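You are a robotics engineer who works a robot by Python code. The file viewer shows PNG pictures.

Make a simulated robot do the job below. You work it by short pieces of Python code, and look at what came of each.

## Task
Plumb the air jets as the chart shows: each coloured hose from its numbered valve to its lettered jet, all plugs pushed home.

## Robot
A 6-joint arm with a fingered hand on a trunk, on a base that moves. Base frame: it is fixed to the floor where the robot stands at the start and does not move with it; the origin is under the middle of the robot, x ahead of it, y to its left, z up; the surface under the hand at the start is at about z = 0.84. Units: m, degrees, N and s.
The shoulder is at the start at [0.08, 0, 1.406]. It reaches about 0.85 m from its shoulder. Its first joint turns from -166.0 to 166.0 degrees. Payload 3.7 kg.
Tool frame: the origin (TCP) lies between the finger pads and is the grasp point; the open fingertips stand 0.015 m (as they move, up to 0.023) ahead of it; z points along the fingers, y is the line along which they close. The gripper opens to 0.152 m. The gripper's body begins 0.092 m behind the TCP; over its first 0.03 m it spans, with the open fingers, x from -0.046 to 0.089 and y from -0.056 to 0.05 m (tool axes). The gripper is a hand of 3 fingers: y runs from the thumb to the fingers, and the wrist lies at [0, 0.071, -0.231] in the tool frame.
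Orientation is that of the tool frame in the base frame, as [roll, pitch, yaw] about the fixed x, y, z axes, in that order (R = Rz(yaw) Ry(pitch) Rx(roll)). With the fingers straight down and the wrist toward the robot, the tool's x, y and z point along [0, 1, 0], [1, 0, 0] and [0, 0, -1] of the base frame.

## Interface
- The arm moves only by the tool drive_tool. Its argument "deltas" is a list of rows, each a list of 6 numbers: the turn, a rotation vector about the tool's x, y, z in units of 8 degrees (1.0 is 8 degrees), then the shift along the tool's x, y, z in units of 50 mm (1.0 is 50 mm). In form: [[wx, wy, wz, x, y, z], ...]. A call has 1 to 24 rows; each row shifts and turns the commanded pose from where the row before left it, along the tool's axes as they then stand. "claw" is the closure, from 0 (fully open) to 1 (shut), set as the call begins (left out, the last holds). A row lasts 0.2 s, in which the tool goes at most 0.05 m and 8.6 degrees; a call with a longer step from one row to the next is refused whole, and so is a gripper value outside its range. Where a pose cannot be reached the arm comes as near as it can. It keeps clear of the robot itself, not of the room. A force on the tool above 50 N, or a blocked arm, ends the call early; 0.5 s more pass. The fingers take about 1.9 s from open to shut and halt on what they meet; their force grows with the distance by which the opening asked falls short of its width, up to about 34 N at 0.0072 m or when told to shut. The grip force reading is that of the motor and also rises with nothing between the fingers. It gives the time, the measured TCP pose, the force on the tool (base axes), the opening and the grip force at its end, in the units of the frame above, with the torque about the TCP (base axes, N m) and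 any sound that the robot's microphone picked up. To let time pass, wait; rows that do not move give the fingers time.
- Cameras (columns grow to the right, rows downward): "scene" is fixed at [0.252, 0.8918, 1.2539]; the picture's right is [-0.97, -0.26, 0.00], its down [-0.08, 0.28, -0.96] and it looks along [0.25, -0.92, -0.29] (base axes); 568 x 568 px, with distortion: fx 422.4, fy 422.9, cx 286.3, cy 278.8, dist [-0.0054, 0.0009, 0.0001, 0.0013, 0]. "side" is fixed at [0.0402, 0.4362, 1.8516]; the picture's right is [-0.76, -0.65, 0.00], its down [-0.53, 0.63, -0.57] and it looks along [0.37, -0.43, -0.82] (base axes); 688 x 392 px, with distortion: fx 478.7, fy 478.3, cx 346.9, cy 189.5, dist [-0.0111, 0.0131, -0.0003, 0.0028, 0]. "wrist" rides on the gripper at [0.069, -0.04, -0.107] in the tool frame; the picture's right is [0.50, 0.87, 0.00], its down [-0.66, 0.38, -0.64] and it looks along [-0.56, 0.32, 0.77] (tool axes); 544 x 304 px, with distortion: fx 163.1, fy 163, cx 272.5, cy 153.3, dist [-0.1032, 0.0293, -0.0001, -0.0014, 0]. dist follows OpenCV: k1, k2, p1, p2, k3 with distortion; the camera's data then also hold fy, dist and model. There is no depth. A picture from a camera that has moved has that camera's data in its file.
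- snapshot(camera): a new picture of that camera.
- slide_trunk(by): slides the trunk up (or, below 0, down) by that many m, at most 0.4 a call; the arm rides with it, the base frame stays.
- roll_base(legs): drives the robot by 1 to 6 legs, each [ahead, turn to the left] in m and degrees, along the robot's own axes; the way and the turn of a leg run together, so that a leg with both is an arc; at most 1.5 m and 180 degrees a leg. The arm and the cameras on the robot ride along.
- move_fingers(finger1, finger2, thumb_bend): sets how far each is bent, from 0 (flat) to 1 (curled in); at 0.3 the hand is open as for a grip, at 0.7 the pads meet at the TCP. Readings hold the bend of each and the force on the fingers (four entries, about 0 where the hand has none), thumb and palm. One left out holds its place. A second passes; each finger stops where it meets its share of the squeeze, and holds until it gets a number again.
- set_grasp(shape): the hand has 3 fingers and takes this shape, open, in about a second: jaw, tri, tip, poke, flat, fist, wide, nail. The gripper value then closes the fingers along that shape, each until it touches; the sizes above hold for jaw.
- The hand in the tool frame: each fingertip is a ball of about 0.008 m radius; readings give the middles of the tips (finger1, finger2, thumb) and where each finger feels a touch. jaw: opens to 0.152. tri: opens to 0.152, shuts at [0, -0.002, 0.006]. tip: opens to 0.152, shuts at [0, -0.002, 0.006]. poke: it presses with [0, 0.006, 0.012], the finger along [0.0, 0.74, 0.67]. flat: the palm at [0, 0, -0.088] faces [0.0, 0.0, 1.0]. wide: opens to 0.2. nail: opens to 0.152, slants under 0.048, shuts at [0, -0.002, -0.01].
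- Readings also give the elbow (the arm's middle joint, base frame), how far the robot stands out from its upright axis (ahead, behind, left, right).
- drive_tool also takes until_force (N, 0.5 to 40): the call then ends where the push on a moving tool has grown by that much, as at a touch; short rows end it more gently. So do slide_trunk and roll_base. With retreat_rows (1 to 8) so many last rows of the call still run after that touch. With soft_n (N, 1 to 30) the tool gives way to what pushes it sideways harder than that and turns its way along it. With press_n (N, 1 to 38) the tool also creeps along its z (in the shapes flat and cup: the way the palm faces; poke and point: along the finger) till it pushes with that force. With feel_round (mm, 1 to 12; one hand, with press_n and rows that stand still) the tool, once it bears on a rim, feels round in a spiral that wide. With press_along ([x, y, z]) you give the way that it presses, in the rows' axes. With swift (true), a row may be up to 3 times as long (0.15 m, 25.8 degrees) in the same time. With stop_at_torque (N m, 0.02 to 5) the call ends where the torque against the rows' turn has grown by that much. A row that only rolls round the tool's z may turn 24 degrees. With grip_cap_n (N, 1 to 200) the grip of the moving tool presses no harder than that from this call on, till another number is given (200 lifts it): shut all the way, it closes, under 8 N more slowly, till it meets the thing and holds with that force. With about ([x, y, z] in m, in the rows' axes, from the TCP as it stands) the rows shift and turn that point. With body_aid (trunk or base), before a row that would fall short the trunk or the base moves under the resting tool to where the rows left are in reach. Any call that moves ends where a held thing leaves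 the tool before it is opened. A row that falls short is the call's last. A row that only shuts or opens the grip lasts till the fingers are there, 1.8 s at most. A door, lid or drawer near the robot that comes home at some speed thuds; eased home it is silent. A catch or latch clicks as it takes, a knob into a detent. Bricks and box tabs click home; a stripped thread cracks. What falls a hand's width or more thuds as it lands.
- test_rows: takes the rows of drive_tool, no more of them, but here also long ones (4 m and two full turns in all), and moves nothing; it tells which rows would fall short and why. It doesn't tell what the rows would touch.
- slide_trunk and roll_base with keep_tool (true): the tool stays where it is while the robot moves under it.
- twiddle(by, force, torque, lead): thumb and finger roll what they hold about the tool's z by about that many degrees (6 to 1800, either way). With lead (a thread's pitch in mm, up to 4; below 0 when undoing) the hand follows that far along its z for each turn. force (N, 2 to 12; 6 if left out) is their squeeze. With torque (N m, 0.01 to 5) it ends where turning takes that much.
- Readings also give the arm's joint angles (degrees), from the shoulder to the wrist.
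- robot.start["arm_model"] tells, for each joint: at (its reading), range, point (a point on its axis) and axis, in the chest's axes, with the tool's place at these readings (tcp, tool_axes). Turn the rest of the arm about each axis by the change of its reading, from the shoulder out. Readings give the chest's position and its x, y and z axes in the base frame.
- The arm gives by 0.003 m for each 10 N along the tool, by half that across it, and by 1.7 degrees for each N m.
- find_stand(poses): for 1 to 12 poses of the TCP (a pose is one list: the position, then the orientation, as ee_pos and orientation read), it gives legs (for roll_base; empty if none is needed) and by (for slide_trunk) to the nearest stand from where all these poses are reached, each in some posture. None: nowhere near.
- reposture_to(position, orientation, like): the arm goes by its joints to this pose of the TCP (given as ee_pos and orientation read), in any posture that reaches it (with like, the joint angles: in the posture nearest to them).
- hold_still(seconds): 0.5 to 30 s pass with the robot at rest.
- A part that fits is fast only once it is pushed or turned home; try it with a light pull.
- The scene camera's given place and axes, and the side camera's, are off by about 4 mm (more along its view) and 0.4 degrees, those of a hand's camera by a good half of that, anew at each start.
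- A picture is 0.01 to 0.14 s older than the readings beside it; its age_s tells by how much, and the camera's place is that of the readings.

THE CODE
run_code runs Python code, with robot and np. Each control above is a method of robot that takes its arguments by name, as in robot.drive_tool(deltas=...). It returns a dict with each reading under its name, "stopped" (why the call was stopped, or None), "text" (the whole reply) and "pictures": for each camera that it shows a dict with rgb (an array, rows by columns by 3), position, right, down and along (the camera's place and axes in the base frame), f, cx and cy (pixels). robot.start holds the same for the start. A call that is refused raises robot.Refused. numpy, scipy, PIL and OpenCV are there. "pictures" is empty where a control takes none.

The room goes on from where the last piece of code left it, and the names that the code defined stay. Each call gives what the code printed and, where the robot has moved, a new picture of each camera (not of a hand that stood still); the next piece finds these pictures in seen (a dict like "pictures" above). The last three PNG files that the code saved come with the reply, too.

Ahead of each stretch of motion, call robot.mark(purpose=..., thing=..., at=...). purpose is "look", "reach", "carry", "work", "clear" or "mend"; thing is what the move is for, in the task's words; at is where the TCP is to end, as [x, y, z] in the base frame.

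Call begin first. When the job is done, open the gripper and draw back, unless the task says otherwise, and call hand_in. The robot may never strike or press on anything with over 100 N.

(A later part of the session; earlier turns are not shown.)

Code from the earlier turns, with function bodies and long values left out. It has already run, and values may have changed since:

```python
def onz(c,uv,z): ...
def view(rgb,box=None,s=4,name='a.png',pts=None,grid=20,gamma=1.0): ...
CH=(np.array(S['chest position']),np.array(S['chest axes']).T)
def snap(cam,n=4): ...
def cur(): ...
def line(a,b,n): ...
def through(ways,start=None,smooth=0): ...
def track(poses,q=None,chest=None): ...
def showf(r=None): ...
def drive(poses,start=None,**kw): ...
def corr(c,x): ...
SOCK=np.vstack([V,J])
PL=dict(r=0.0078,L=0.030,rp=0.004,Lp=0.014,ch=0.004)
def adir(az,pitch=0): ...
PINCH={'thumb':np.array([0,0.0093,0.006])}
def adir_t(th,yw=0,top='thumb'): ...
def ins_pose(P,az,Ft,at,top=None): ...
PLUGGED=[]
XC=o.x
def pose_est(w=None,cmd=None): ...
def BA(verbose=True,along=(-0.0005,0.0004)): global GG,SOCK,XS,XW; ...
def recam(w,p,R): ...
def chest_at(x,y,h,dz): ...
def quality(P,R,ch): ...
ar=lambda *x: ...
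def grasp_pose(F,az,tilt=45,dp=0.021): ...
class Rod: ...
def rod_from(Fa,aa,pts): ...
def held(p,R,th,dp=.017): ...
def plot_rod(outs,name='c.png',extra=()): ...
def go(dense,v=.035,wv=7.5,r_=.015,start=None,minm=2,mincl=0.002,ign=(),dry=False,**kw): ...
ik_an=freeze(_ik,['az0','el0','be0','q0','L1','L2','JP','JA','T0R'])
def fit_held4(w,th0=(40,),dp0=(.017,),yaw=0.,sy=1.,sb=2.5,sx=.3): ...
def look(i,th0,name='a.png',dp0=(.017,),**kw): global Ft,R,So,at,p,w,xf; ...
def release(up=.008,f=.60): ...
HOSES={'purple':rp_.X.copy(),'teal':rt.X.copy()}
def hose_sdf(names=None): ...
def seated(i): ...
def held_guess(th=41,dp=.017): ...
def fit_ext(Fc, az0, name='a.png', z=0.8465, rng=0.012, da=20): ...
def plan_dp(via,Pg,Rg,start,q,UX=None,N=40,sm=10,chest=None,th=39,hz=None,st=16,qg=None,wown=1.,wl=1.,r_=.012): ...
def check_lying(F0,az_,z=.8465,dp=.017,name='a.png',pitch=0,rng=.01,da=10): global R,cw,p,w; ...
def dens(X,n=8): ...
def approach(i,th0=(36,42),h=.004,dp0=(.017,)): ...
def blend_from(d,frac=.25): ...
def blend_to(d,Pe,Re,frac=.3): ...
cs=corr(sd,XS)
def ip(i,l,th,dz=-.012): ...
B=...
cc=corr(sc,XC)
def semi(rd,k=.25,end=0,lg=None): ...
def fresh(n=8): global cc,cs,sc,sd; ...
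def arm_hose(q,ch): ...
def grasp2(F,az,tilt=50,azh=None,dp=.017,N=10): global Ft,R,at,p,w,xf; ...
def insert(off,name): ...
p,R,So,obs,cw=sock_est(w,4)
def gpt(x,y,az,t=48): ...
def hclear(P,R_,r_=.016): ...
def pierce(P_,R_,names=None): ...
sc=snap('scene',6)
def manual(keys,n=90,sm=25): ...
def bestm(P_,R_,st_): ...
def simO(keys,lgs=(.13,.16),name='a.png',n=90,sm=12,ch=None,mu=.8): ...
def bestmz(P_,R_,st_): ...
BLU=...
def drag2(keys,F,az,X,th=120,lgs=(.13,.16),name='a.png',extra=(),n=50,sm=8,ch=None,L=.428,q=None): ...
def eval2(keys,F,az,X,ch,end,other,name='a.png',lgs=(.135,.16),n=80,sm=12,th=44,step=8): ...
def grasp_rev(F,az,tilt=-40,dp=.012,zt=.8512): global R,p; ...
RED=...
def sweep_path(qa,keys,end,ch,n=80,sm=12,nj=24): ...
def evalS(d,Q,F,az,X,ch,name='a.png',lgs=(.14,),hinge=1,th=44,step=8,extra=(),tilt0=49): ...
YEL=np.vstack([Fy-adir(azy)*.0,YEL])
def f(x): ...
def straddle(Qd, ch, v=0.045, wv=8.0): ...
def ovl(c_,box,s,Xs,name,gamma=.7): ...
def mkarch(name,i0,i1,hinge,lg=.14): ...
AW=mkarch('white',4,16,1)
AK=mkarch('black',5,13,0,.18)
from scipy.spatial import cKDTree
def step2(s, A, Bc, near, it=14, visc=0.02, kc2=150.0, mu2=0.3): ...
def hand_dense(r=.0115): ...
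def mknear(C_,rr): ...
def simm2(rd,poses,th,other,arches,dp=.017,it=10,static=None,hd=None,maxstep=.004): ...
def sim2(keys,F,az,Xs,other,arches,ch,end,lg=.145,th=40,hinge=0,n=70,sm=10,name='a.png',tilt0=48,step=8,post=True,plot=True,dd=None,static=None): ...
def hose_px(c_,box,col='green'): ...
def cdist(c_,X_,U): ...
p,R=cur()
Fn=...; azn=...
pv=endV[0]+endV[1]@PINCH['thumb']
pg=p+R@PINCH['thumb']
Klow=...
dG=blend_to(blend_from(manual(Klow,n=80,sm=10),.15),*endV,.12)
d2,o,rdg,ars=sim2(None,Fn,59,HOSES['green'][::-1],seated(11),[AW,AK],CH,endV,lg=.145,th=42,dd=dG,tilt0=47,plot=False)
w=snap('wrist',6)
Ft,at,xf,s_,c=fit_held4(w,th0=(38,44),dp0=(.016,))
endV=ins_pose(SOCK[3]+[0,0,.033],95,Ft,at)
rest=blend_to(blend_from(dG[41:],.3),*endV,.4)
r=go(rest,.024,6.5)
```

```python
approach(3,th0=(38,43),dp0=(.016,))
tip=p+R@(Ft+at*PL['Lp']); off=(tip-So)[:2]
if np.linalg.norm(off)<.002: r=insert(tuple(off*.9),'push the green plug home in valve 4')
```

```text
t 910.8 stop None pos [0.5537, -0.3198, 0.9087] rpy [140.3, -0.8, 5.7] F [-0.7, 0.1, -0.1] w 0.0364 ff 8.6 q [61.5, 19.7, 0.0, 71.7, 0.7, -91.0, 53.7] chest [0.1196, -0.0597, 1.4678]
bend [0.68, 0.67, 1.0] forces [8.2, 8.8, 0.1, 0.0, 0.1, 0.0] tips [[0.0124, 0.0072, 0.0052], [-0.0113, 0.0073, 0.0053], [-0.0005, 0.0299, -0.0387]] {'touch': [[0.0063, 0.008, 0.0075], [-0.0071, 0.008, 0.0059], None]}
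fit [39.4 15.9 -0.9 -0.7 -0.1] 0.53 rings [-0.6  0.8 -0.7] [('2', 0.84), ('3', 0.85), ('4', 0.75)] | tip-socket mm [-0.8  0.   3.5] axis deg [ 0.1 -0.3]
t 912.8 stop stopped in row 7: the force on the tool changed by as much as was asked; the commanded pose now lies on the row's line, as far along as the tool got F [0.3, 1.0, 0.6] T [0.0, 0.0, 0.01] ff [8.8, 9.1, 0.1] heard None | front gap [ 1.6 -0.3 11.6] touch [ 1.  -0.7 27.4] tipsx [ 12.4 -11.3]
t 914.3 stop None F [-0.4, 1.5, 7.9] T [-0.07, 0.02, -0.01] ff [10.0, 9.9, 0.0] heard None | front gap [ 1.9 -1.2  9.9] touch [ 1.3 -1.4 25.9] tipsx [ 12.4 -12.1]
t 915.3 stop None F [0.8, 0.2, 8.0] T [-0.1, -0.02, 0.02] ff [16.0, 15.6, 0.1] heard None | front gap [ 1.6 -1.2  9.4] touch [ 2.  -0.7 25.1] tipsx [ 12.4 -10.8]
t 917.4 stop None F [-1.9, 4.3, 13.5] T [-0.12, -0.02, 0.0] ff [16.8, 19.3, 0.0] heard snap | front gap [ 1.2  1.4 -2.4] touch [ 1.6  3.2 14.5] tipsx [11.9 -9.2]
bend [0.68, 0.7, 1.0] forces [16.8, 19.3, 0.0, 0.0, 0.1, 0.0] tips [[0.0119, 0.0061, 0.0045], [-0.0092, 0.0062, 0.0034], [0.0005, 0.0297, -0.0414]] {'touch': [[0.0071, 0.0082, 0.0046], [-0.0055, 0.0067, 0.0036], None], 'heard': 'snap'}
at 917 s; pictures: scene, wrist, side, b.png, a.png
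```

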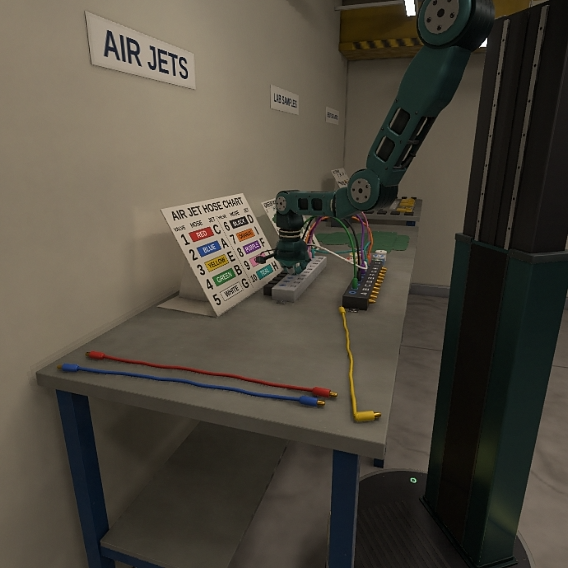

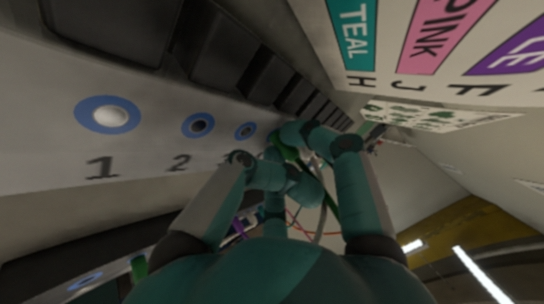

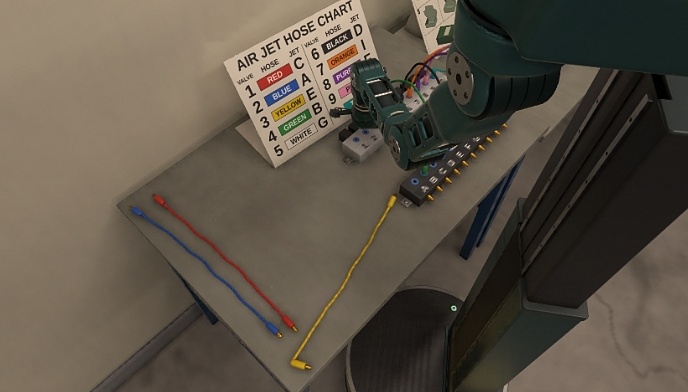

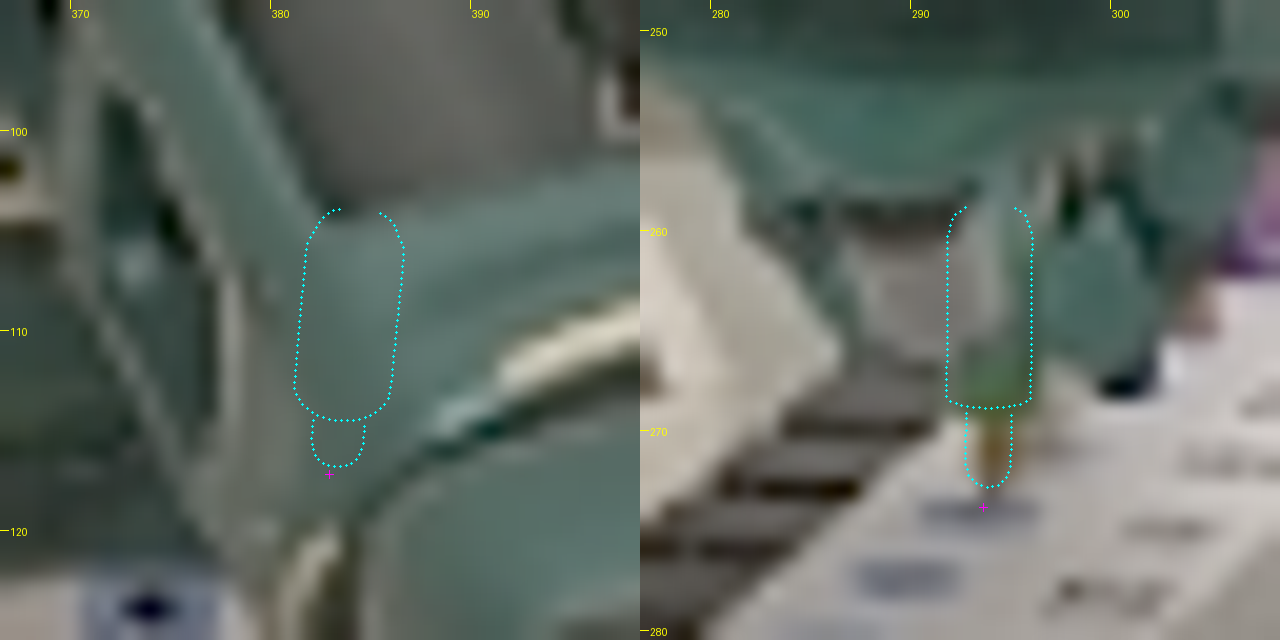

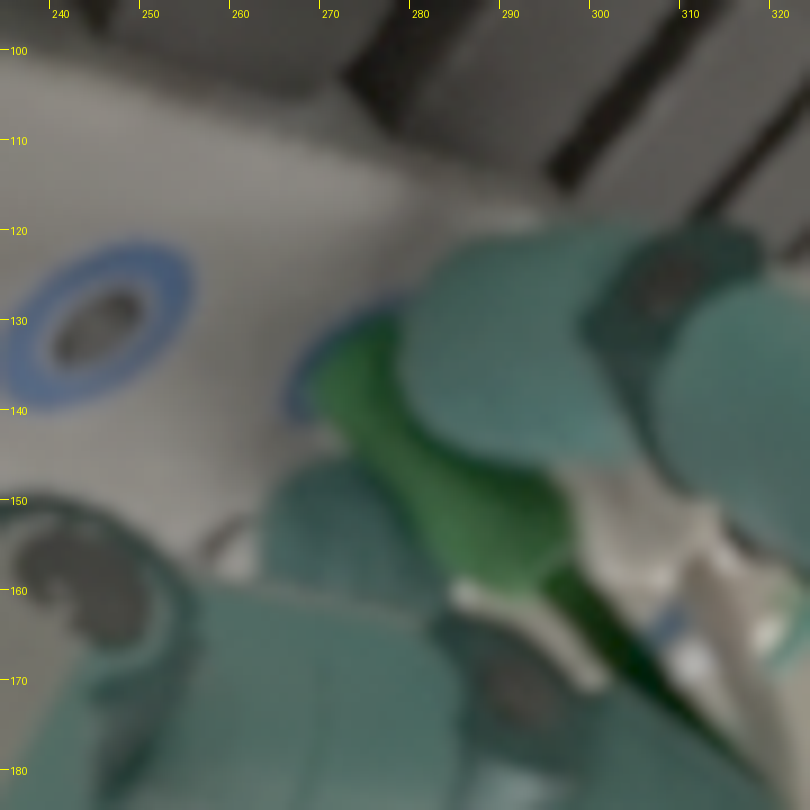

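```python
r=release(.005,.645); PLUGGED.append(3)
fresh(8)
F0=onz(cs,(393.5,197.5),.8465); print(F0)
Fy,azy=fit_ext(F0,-72,'a.png',rng=.008,da=15)
view(sc['rgb'],(260,190,400,320),8,'c.png',gamma=.8)
```

```text
t 918.1 stop None F [0.2, 2.5, 2.5] T [-0.06, 0.0, 0.0] ff [15.7, 16.1, 0.0] heard None | front gap [ 1.   1.9 -1.2] touch [ 1.6  2.9 14.9] tipsx [12.1 -9.2]
bend [0.64, 0.64, 1.0] forces [0.0, 0.0, 0.0, 0.1, 0.0, 0.0] tips [[0.018, 0.0096, 0.0062], [-0.0182, 0.0096, 0.0047], [0.0005, 0.0297, -0.0414]] {}
[ 0.3834 -0.1541  0.8465]
[ 0.3839 -0.1532  0.8465] -74.1 0.87
at 919 s; pictures: scene, wrist, side, a.png, c.png
```

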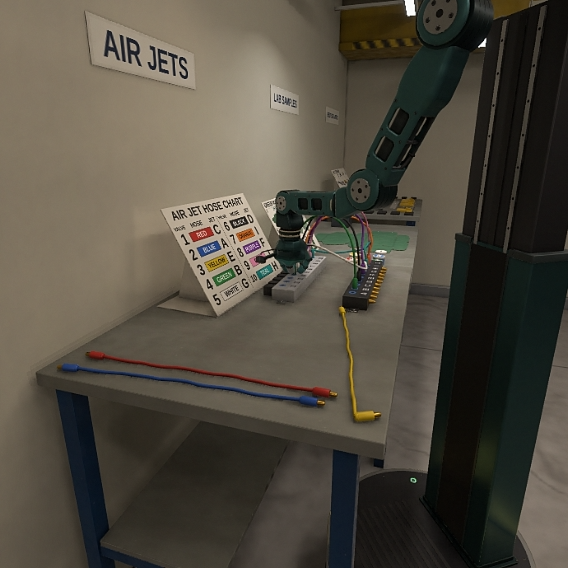

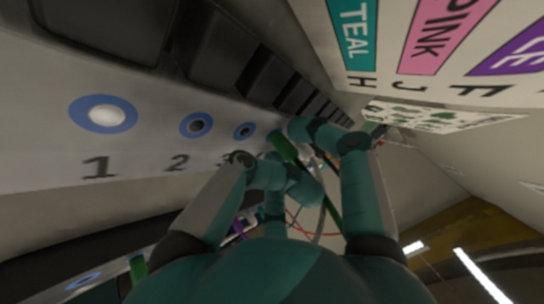

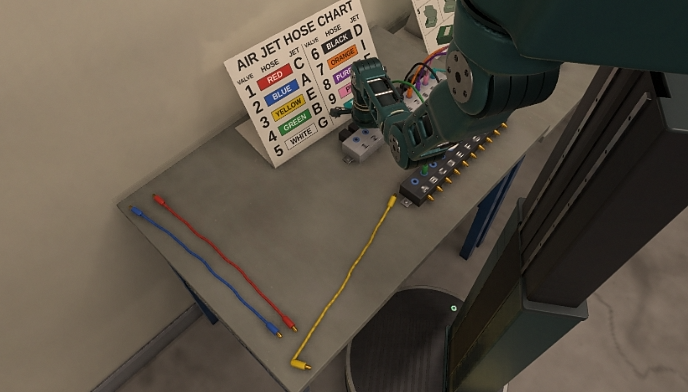

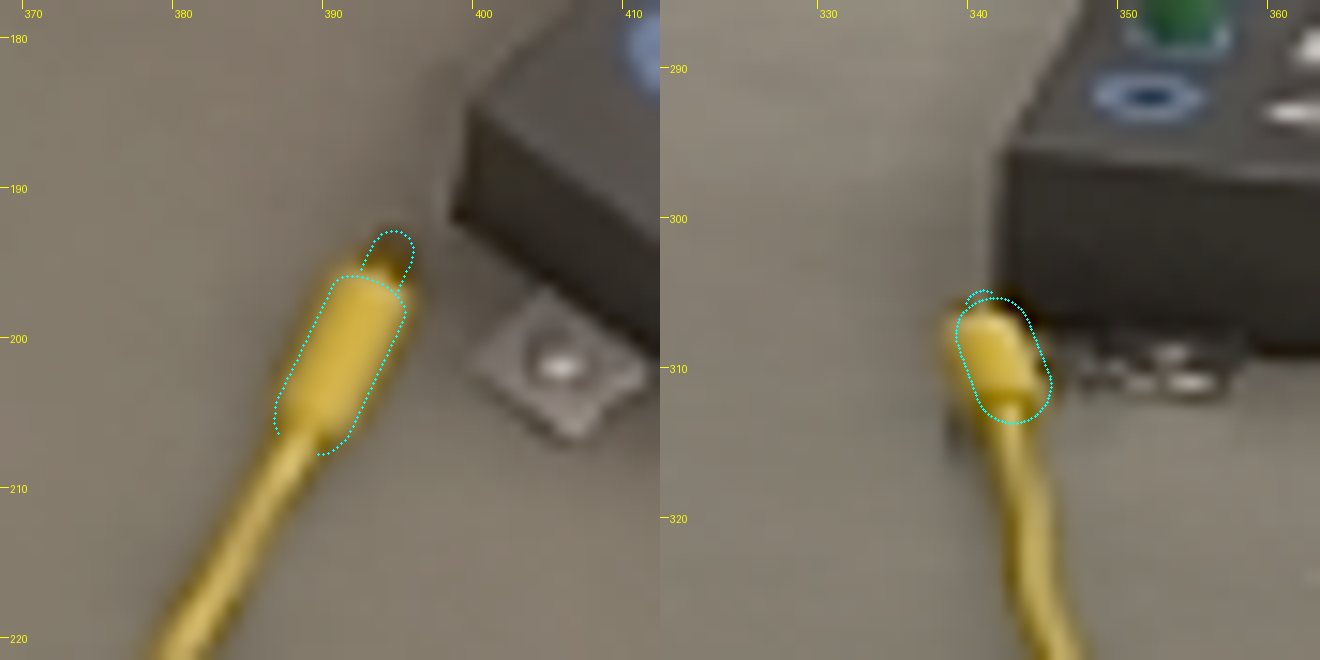

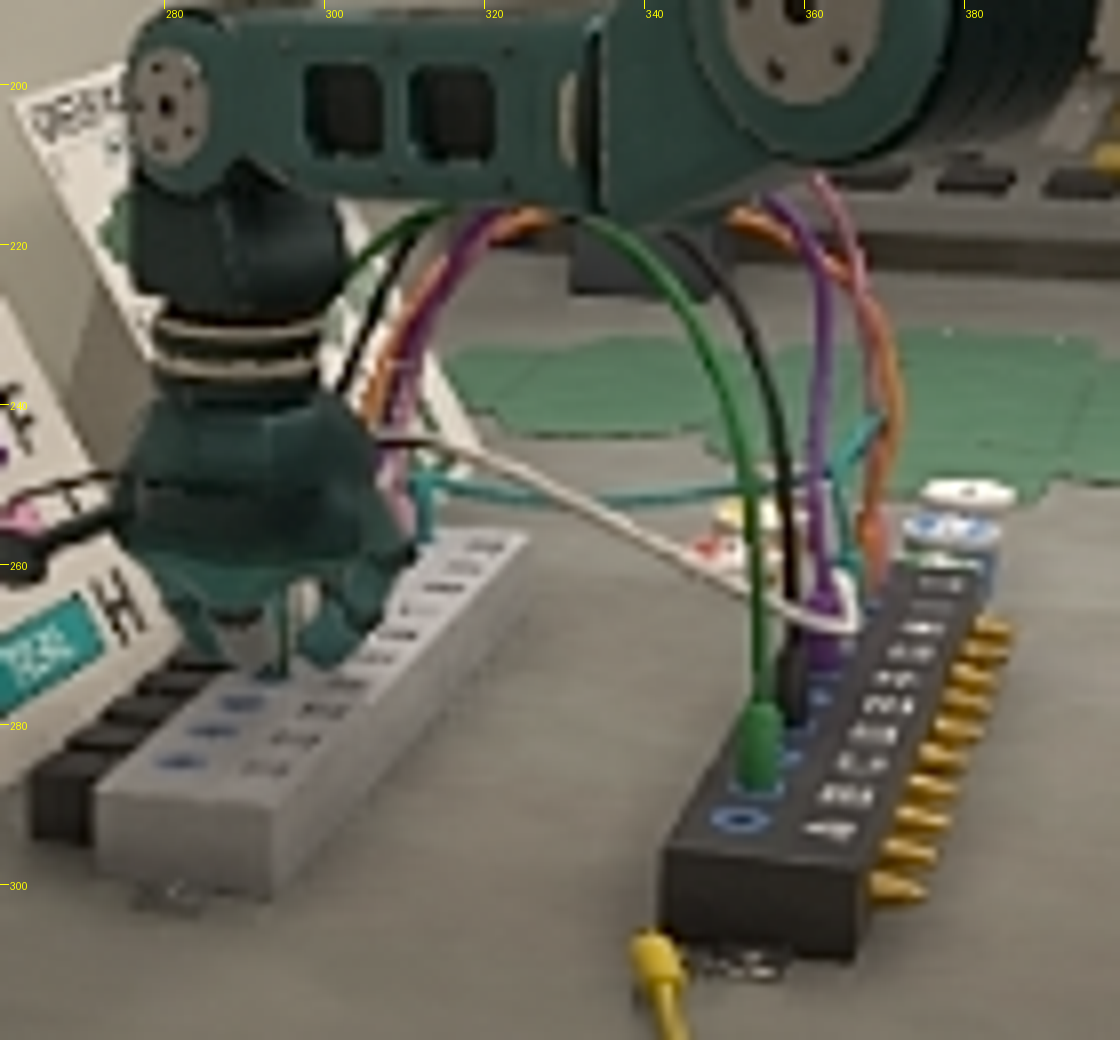

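```python
HOSES['green']=o[-1][2].copy(); hzf=hose_sdf()
Pt,Rt=grasp_pose(Fy,azy,48,.017); print(quality(Pt,Rt,CH),hclear(Pt,Rt,.018)); Pt=Pt+[0,0,.026]; m_,qg_,_=quality(Pt,Rt,CH); print(m_,np.round(qg_),[np.round(x) for x in ik_an(Pt,Rt,CH)])
print([(dz,round(float(quality(*ip(2,l,th,z),chest_at(*B,dz))[0]),1)) for l in (301,) for th in (46,) for z in (.033,) for dz in (-.17,-.15,-.13,-.11,-.09)])
for l in (285,292,298,304,310):
    print(l,[bestmz(*ip(2,l,th,.033),B) for th in (42,48,54)],[hclear(*ip(2,l,48,z))[:2] for z in (.033,0)],pierce(*ip(2,l,48,0)))
print(np.round(YEL,3))
```

```text
(np.float64(9.67997076178031), array([  -4.5115,  -12.9135,   70.8004,  -77.6066, -105.32  ,  -55.8759]), np.float64(0.04592652303093084)) (0.096, 0, {'table': -0.003})
8.415679271063098 [  -5.  -16.   80.  -79. -107.  -62.] [array([  -5.,  -16.,   80.,  -79., -107.,  -62.])]
[(-0.17, 7.2), (-0.15, 9.8), (-0.13, 9.7), (-0.11, 1.5), (-0.09, -99.0)]
285 [' 15[-0.12,-0.05]', ' 13[-0.15,-0.12]', '  6[-0.19,-0.19]'] [(-0.006, 9), (-0.01, 36)] ['white', 'green']
292 [' 17[-0.15,-0.05]', '  9[-0.15,-0.12]', '  3[]'] [(-0.007, 9), (-0.01, 10)] ['white', 'green']
298 [' 12[-0.15,-0.08]', ' 10[-0.19,-0.15]', ' -5[]'] [(-0.008, 7), (-0.014, 37)] ['white', 'green']
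304 ['  7[-0.15,-0.08]', '  7[-0.19,-0.19]', '-99[]'] [(-0.01, 7), (-0.008, 10)] ['green']
310 ['  2[]', '  2[]', '-99[]'] [(-0.009, 7), (-0.007, 9)] ['green']
[[ 0.388 -0.165  0.846]
 [ 0.381 -0.137  0.844]
 [ 0.363 -0.053  0.844]
 [ 0.353 -0.021  0.844]
 [ 0.341  0.057  0.844]
 [ 0.327  0.109  0.844]
 [ 0.322  0.169  0.844]
 [ 0.311  0.232  0.844]
 [ 0.3    0.296  0.844]]
at 919 s; pictures: none, as the robot has not moved
```

```python
T2=[('pick',*grasp_pose(Fy,azy,48,.017)),('pick45',*grasp_pose(Fy,azy,45,.017)),('hov',Pt,Rt),('V3 48',*ip(2,299,48,.033)),('V3 54',*ip(2,299,54,.033)),('V3 54 in',*ip(2,299,54,0)),('tail85',*gpt(.58,.10,86)),('tail95',*gpt(.52,.10,95)),('E',*ip(14,229,41,.033)),('b far',*gpt(.86,.29,5)),('r far',*gpt(.845,.232,3))]
hs=(31,15,0,-15,-30)
for nm,P_,R_ in T2: print('%-8s'%nm,'  '.join('%-17s'%bestmz(P_,R_,(B[0],B[1],h)) for h in hs))
```

```text
pick      10[+0.02,+0.07]     4[+0.07,+0.07]   -26[]              -99[]              -32[]            
pick45    13[+0.02,+0.07]     6[+0.07,+0.07]     1[]              -99[]              -34[]            
hov        8[+0.07,+0.07]     2[]              -99[]              -21[]              -21[]            
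V3 48      9[-0.19,-0.15]    10[-0.12,-0.08]    13[-0.12,-0.05]    15[-0.08,-0.01]    14[-0.08,-0.01] 
V3 54    -99[]                5[-0.15,-0.15]     9[-0.12,-0.12]    13[-0.12,-0.08]    11[-0.08,-0.08] 
V3 54 in -99[]                6[-0.19,-0.19]     9[-0.15,-0.15]    13[-0.15,-0.12]    10[-0.12,-0.12] 
tail85    13[-0.15,-0.01]    15[-0.15,+0.02]    18[-0.15,+0.02]    21[-0.15,+0.02]    24[-0.15,+0.02] 
tail95     6[+0.02,+0.02]     7[-0.15,+0.02]    10[-0.15,+0.02]    13[-0.15,+0.02]    16[-0.15,+0.02] 
E         23[-0.01,+0.07]    21[+0.02,+0.07]    19[+0.02,+0.07]    17[+0.02,+0.07]    16[+0.02,+0.07] 
b far     26[-0.26,-0.15]    23[-0.26,-0.15]    27[-0.29,-0.19]    22[-0.29,-0.22]    20[-0.33,-0.26] 
r far     32[-0.22,-0.08]    33[-0.22,-0.12]    31[-0.22,-0.12]    28[-0.26,-0.15]    23[-0.26,-0.15]
at 919 s; pictures: none, as the robot has not moved
```

```python
hs=(0,-15,-30,-45)
for az_ in (90,100,110,120):
    F_=SOCK[2]+adir(az_)*.415
    for t in (48,44): print(az_,t,np.round(F_[:2],2),'  '.join('%-17s'%bestmz(*gpt(F_[0],F_[1],az_,t),(B[0],B[1],h)) for h in hs))
for nm,P_,R_ in T2[3:6]+T2[8:]: print('%-8s'%nm,'  '.join('%-17s'%bestmz(P_,R_,(B[0],B[1],h)) for h in hs))
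```

```text
90 48 [0.56 0.12]  18[-0.15,+0.02]    20[-0.15,+0.02]    23[-0.15,+0.02]    25[-0.15,+0.02] 
90 44 [0.56 0.12]  20[-0.15,+0.02]    23[-0.15,+0.02]    25[-0.15,+0.02]    27[-0.15,+0.02] 
100 48 [0.49 0.11]   7[-0.15,+0.02]    10[-0.15,+0.02]    14[-0.15,+0.02]    16[-0.15,+0.02] 
100 44 [0.49 0.11]  12[-0.15,+0.07]    13[-0.15,+0.07]    16[-0.15,+0.07]    19[-0.15,+0.02] 
110 48 [0.42 0.1 ]   2[]                4[+0.07,+0.07]     8[+0.07,+0.07]     6[-0.01,+0.02] 
110 44 [0.42 0.1 ]   2[]                5[+0.07,+0.07]     9[+0.02,+0.07]    12[-0.08,+0.07] 
120 48 [0.35 0.07] -18[]              -18[]              -18[]                0[]            
120 44 [0.35 0.07] -27[]              -27[]              -24[]                0[]            
V3 48     13[-0.12,-0.05]    15[-0.08,-0.01]    14[-0.08,-0.01]    15[-0.08,-0.01] 
V3 54      9[-0.12,-0.12]    13[-0.12,-0.08]    11[-0.08,-0.08]    11[-0.08,-0.08] 
V3 54 in   9[-0.15,-0.15]    13[-0.15,-0.12]    10[-0.12,-0.12]    11[-0.12,-0.12] 
E         19[+0.02,+0.07]    17[+0.02,+0.07]    16[+0.02,+0.07]    16[+0.02,+0.07] 
b far     27[-0.29,-0.19]    22[-0.29,-0.22]    20[-0.33,-0.26]    14[-0.40,-0.33] 
r far     31[-0.22,-0.12]    28[-0.26,-0.15]    23[-0.26,-0.15]    20[-0.29,-0.22]
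at 919 s; pictures: none, as the robot has not moved
```

```python
hY=onz(cs,(292.5,362),.8465); tY=onz(cs,(311,367.5),.8465); print(hY,tY)
XY=np.vstack([YEL[2:-1],hY,tY])
Ared=onz(cs,(297,330),.8465); Ablu=onz(cs,(282,338),.8465); print(Ared,Ablu,RED[[0,-1]],BLU[[0,-1]])
endY=ins_pose(SOCK[2]+[0,0,.033],299,*held_guess(47,.0165)); py=endY[0]+endY[1]@PINCH['thumb']; pg=Fy-adir(azy)*.016
def simfree(d,F,az,X,lg=.145,th=44,hinge=1,name='a.png',step=8,tilt0=48,extra=(),mu=.9):
    rd=Rod(rod_from(F,adir(az),X),lg,.15,mu,.435); semi(rd,.0001,hinge); P0,R0=grasp_pose(F,az,tilt0,.017); pre=line((P0,R0),d[0],max(2,int(np.linalg.norm(P0-d[0][0])/.012)))
    o=[]
    for p_,R_ in pre+list(d)+[d[-1]]*4:
        rd.step(held(p_,R_,th),None,it=25); k=R_.T@rd.kap(); o.append((p_,R_,rd.X.copy(),k[0],k@adir_t(th+90)))
    Xf=o[-1][2]; a=Xf[-3]-Xf[-5]; oth=cKDTree(np.vstack([dens(RED,10),dens(BLU,10)]))
    print(lg,'kap',[int(x[3]) for x in o[::step]],'side',[int(x[4]) for x in o[::step]],'tail',np.round(Xf[-2],3),'az %.0f'%np.degrees(np.arctan2(a[1],a[0])),'plug az %.0f'%np.degrees(np.arctan2(*(Xf[-1]-Xf[-3])[1::-1])),'red gap %.3f'%min(oth.query(x[2])[0].min() for x in o))
    if name: plot_rod(o[::7]+[o[-1]],name,extra=list(HOSES.values())+[RED,BLU]+list(extra))
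    return o
KY={}
KY['a']=[(pg,azy,48),(pg+[.005,0,.03],-73,50),(ar(.43,-.125,.95),-68,54),(ar(.52,-.09,1.07),-56,60),(ar(.61,-.07,1.17),-46,62),(ar(.645,-.10,1.21),-48,58),(ar(.635,-.18,1.16),-60,38),(ar(.60,-.255,1.06),-66,0),(ar(.568,-.288,.975),-64,-32),(ar(.559,-.293,.945),-61,-42),(py,-61,-43)]
KY['b']=[(pg,azy,48),(pg+[.005,0,.03],-73,50),(ar(.43,-.115,.95),-66,54),(ar(.52,-.06,1.08),-50,61),(ar(.62,-.01,1.20),-34,66),(ar(.675,-.02,1.255),-34,64),(ar(.665,-.12,1.21),-56,50),(ar(.615,-.235,1.08),-68,8),(ar(.57,-.286,.978),-65,-31),(ar(.559,-.293,.945),-61,-42),(py,-61,-43)]
for k in KY:
    d=blend_to(manual(KY[k],n=100,sm=12),*endY,.1); o=simfree(d,Fy,azy,XY,name=k+'.png')
```

```text
[0.2967 0.2976 0.8465] [0.2609 0.2812 0.8465]
[0.335  0.2442 0.8465] [0.3471 0.2767 0.8465] [[0.8542 0.23   0.8445]
 [0.3353 0.2457 0.8445]] [[0.868  0.2903 0.8445]
 [0.3512 0.2753 0.8445]]
0.145 kap [0, 4, 6, 7, 8, 9, 10, 12, 14, 15, 16, 19, 20, 19] side [-1, 0, 0, 0, 0, 0, 0, 0, 0, 0, 0, -1, -3, -5] tail [0.459 0.077 0.847] az 106 plug az 108 red gap 0.022
0.145 kap [0, 4, 7, 7, 8, 9, 11, 14, 13, 10, 11, 13, 17, 16] side [-1, 0, -1, -1, 0, 0, 0, 0, 0, 0, 0, 0, -5, -8] tail [0.513 0.078 0.847] az 96 plug az 136 red gap 0.018
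at 919 s; pictures: a.png, b.png
```

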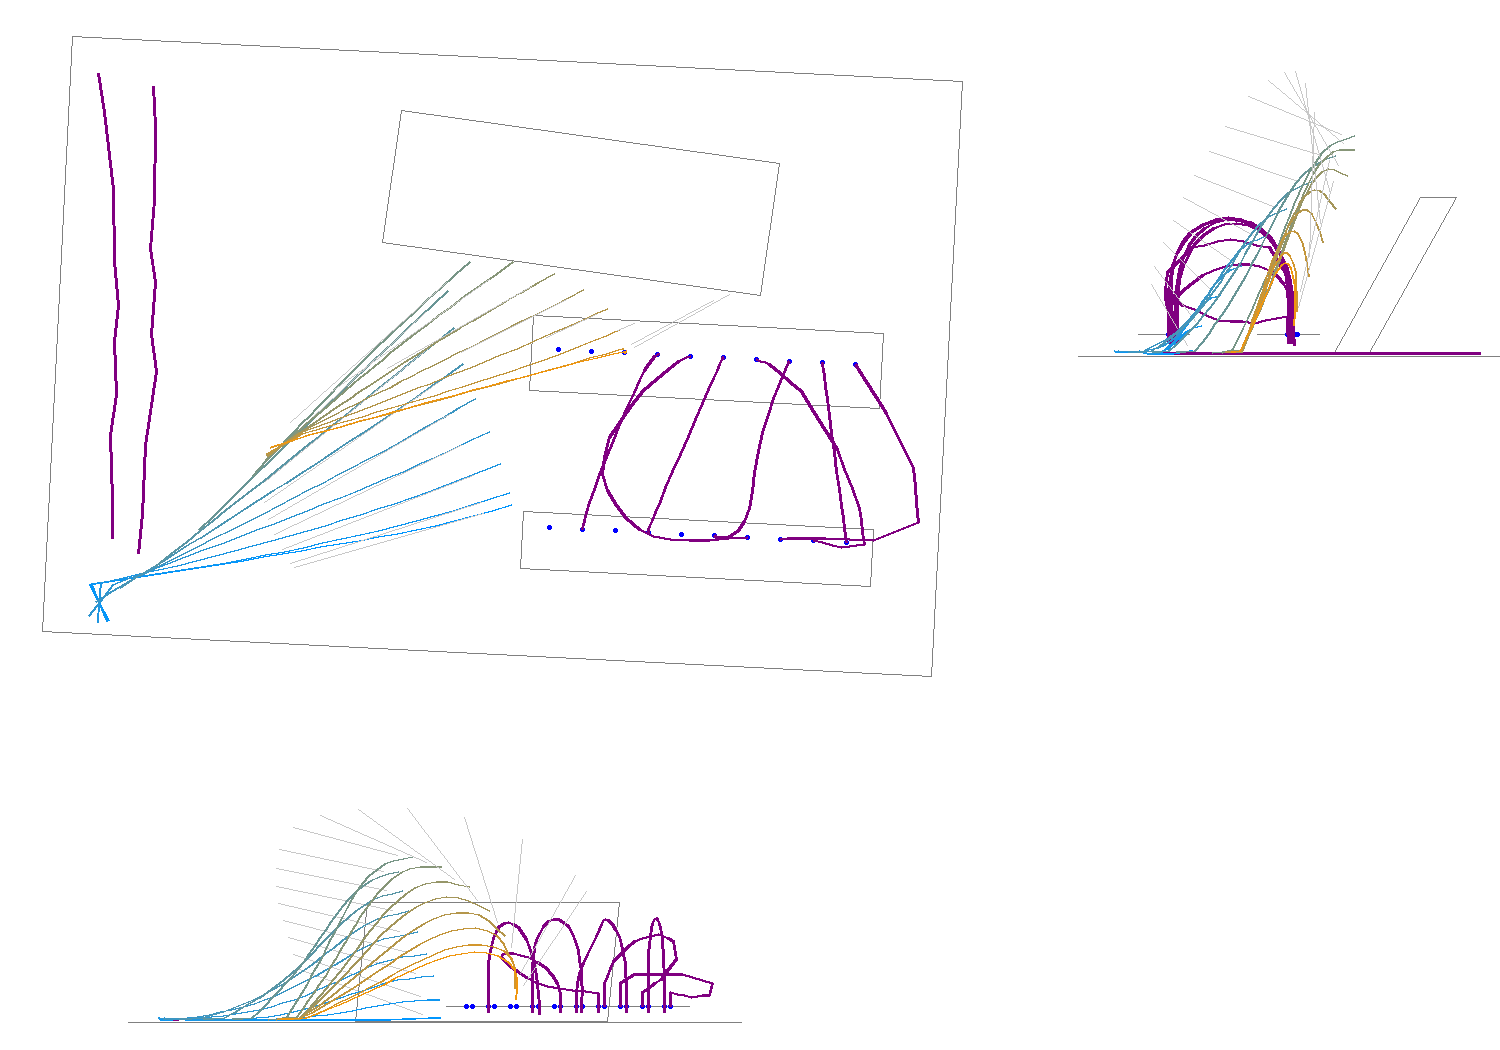

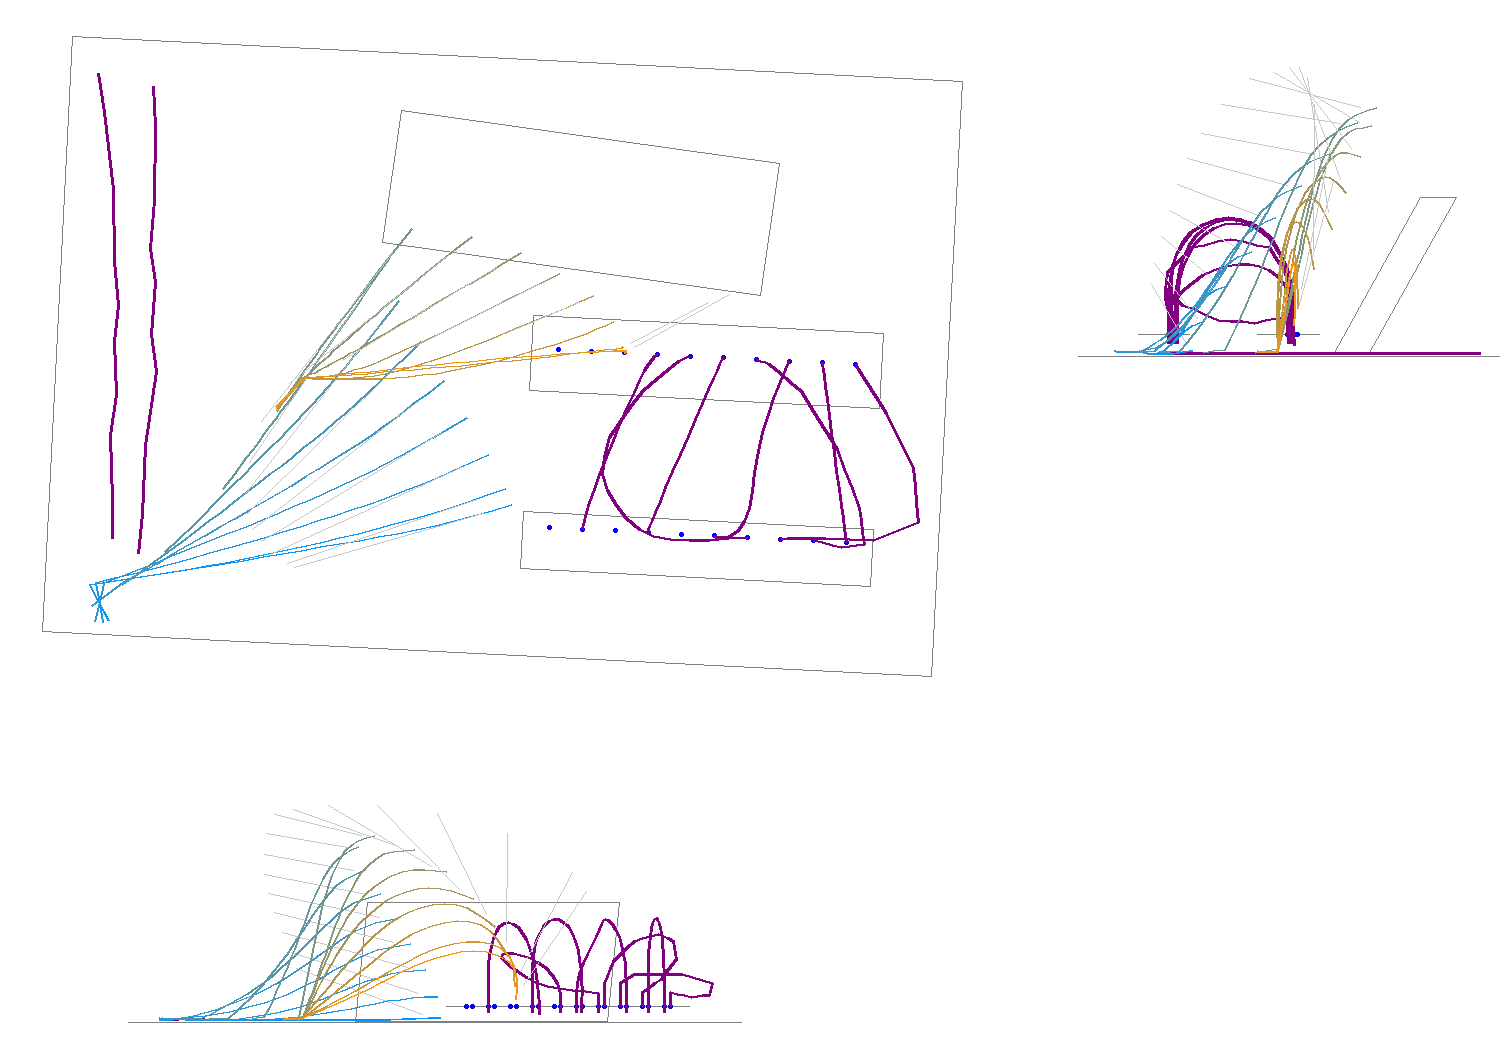

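```python
p,R=cur()
for dv in ([0,0,0],[0,0,.02],[0,.01,.02],[0,.02,.025],[.005,.03,.03],[0,.05,.04]):
    print(dv,hclear(p+dv,R,.018),round(float(quality(p+dv,R,CH)[0]),1))
p2=p+[0.002,.02,.025]; qs=track([(p2,R)])[0]
d=plan_dp([ar(.55,-.24,.945),ar(.47,-.15,.95)],Pt,Rt,(p2,R),qs,None,N=32,qg=qg_,hz=hzf,r_=.018)[0]
Qd=track(d,q=qs); print(np.round(Qd[::10])); print([hclear(*x,.018)[0] for x in d[::6]],min(arm_hose(q_,CH) for q_ in Qd))
dY=through([(p+[0,.003,.012],R),(p2,R)])+list(d[1:])
go(dY,.04,8,ign=('plugs','valve'),dry=True);
```

```text
[0, 0, 0] (-0.0, 24, {'valve': 0.003, 'plugs': -0.001}) 29.0
[0, 0, 0.02] (-0.002, 24, {'plugs': -0.001}) 24.3
[0, 0.01, 0.02] (0.005, 12, {'plugs': 0.001}) 23.8
[0, 0.02, 0.025] (0.011, 12, {'plugs': 0.009}) 22.1
[0.005, 0.03, 0.03] (0.017, 12, {}) 21.0
[0, 0.05, 0.04] (0.023, 19, {}) 17.7
dp cost 55.1
[[  59.   18.   75.    1.  -93.   57.]
 [  55.   15.   80.   -5.  -98.   48.]
 [  52.   13.   85.  -10. -102.   38.]
 [  49.   10.   89.  -16. -105.   28.]
 [  46.    7.   94.  -22. -107.   18.]
 [  43.    4.   97.  -28. -108.    8.]
 [  40.    0.  100.  -34. -108.   -2.]
 [  36.   -3.  103.  -40. -108.  -11.]
 [  32.   -6.  105.  -46. -108.  -20.]
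 [  28.   -8.  106.  -52. -108.  -28.]
 [  23.  -10.  107.  -57. -108.  -35.]
 [  20.  -12.  104.  -62. -107.  -41.]
 [  16.  -13.  100.  -67. -106.  -46.]
 [  12.  -14.   96.  -71. -105.  -51.]
 [   7.  -15.   91.  -75. -106.  -55.]
 [   1.  -16.   85.  -78. -106.  -59.]]
[0.01, 0.013, 0.012, 0.016, 0.022, 0.031, 0.04, 0.046, 0.052, 0.058, 0.065, 0.072, 0.08, 0.088, 0.093, 0.095, 0.099, 0.101, 0.1, 0.1, 0.1, 0.101, 0.101, 0.101, 0.1, 0.097, 0.096] 0.083
rows 27 margin 7.0 step 6.3 q3min 71 {'table': (0.024, 26, 4), 'valve': (0.0187, 0, 4), 'jet': (0.0314, 26, 0), 'plugs': (-0.0015, 0, 4), 'column': (0.0286, 26, 16)} qend [  -5.  -16.   80.  -79. -107.  -62.]
at 919 s; pictures: scene, wrist, side
```

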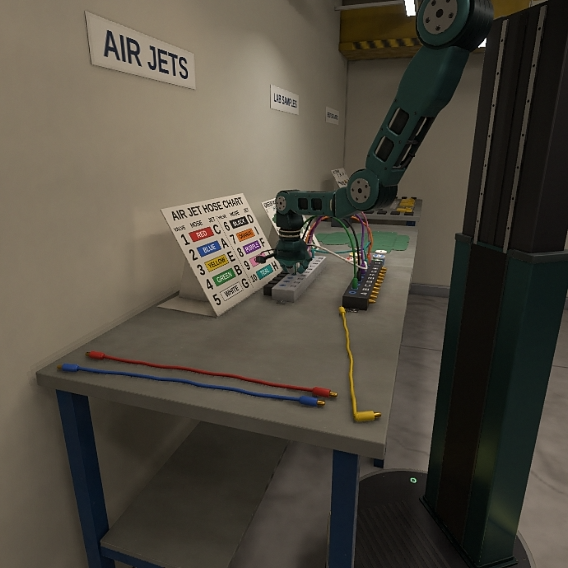

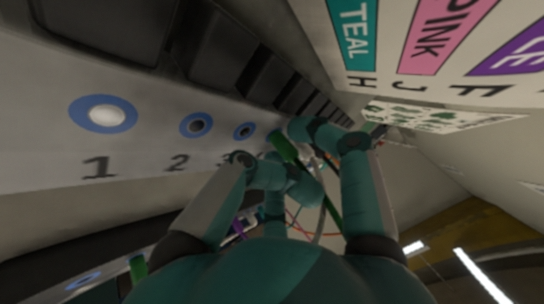

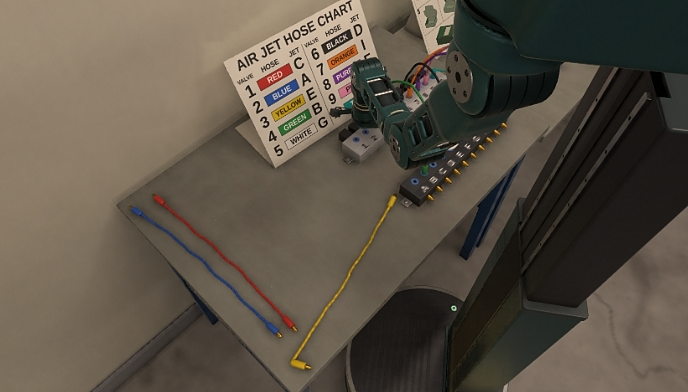

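```python
robot.mark(purpose='reach',thing='near plug of the yellow hose',at=[float(v) for v in Pt])
ps=go(dY,.04,8,ign=('plugs','valve'),dry=True)
r=drive(ps[:11]); wm=snap('wrist',3); pm,Rm=pose_est(wm); cwm=corr(recam(wm,pm,Rm),XW); scm=snap('scene',3); sdm=snap('side',3)
if r['stopped'] is None:
    r=drive(ps[11:],start=ps[10])
    Fn,azn=check_lying(Fy,azy,rng=.008,da=6)
view(wm['rgb'],(180,0,544,304),3.5,'b.png',gamma=.7)
```

```text
rows 27 margin 7.0 step 6.3 q3min 71 {'table': (0.024, 26, 4), 'valve': (0.0187, 0, 4), 'jet': (0.0314, 26, 0), 'plugs': (-0.0015, 0, 4), 'column': (0.0286, 26, 16)} qend [  -5.  -16.   80.  -79. -107.  -62.]
t 921.7 stop None pos [0.5206, -0.2076, 0.9462] rpy [145.7, 32.7, 74.5] F [0.3, -0.7, 0.8] w 0.0375 ff 0.1 q [40.6, 0.4, 0.0, 100.0, -33.5, -107.6, -0.8] chest [0.1192, -0.0604, 1.4682]
t 925.4 stop None pos [0.3787, -0.1385, 0.8827] rpy [-132.0, 0.1, -164.0] F [0.3, 0.2, -0.3] w 0.0374 ff 0.0 q [-3.8, -16.3, 0.0, 80.3, -79.7, -105.9, -62.1] chest [0.1194, -0.0607, 1.4682]
plug [ 0.385  -0.1518  0.8465] az -73.8 score 0.59 | hand az -74.2; tips behind front 15.4, side -3.6, above axis 25.3 mm
at 925 s; pictures: scene, wrist, side, a.png, b.png
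```

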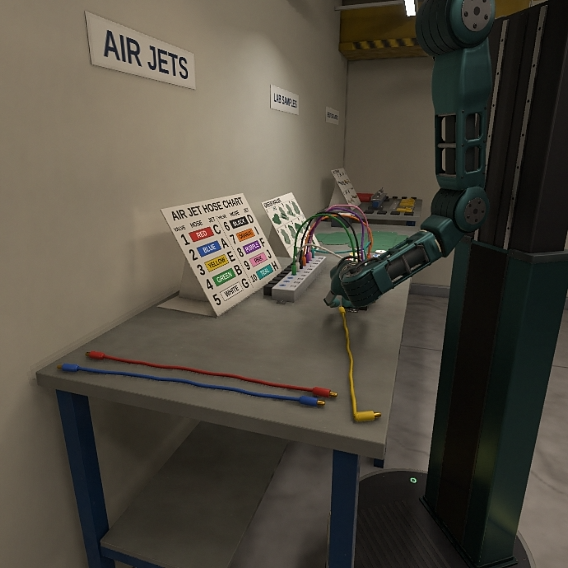

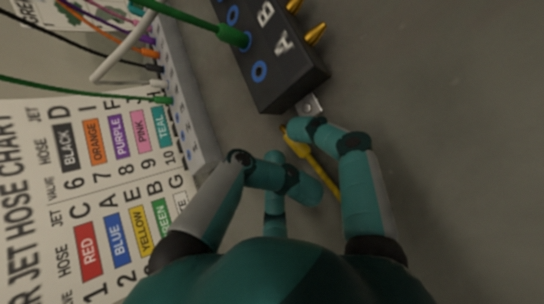

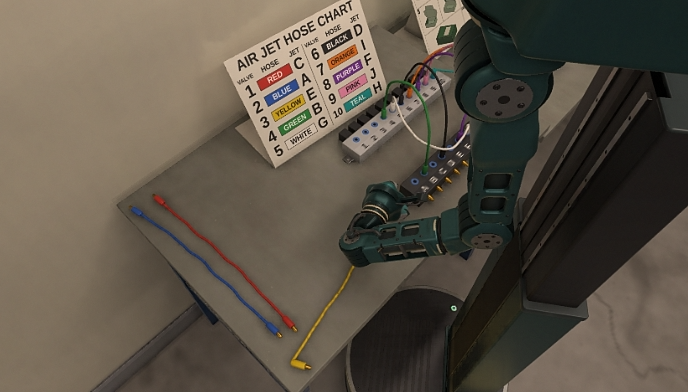

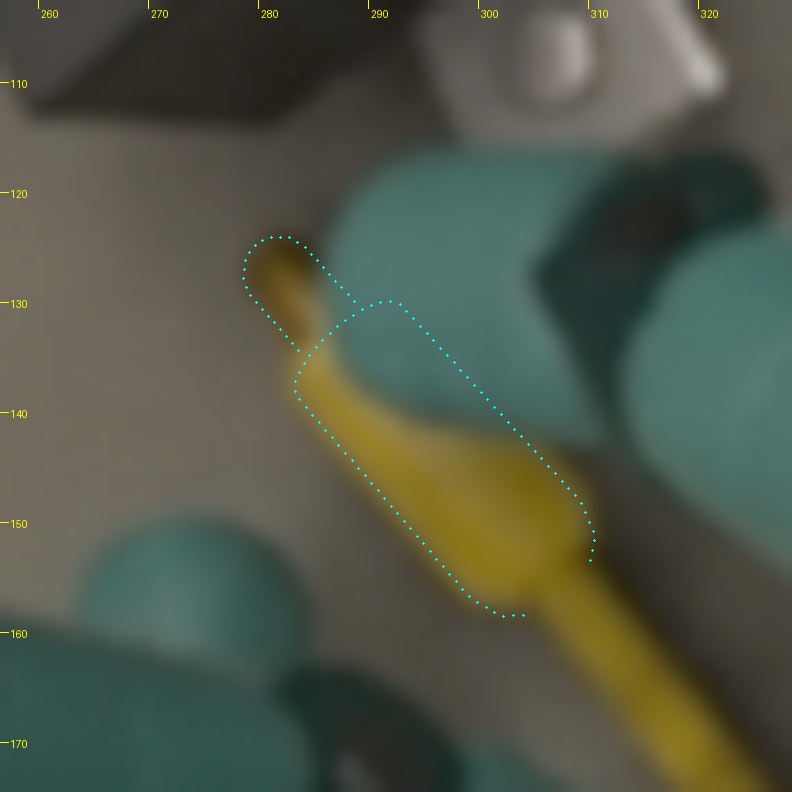

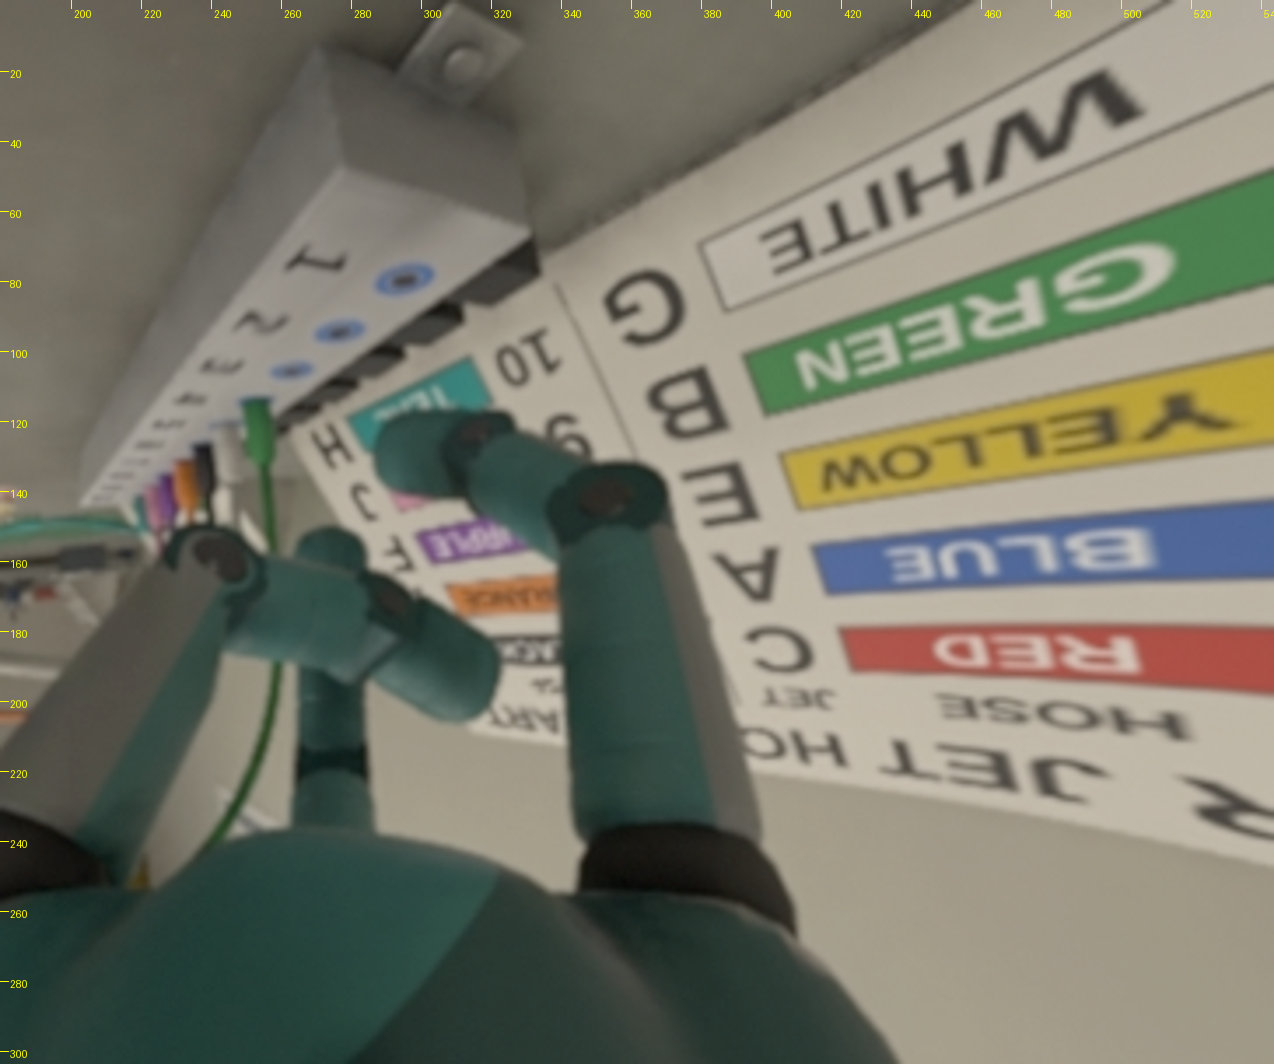

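```python
fresh(8); ccm=corr(scm,XC); ccm['cx']+=1
ovl(cs,(370,50,490,200),8,[HOSES['white'],HOSES['green'],HOSES['black'],HOSES['purple']],'a.png',gamma=.8)
ovl(ccm,(285,195,390,300),10,[HOSES['white'],HOSES['green'],HOSES['black'],HOSES['purple']],'b.png',gamma=.8)
ovl(cc,(285,195,390,300),10,[HOSES['white']],'c.png',gamma=.8)
```

```text
at 925 s; pictures: a.png, b.png, c.png
```

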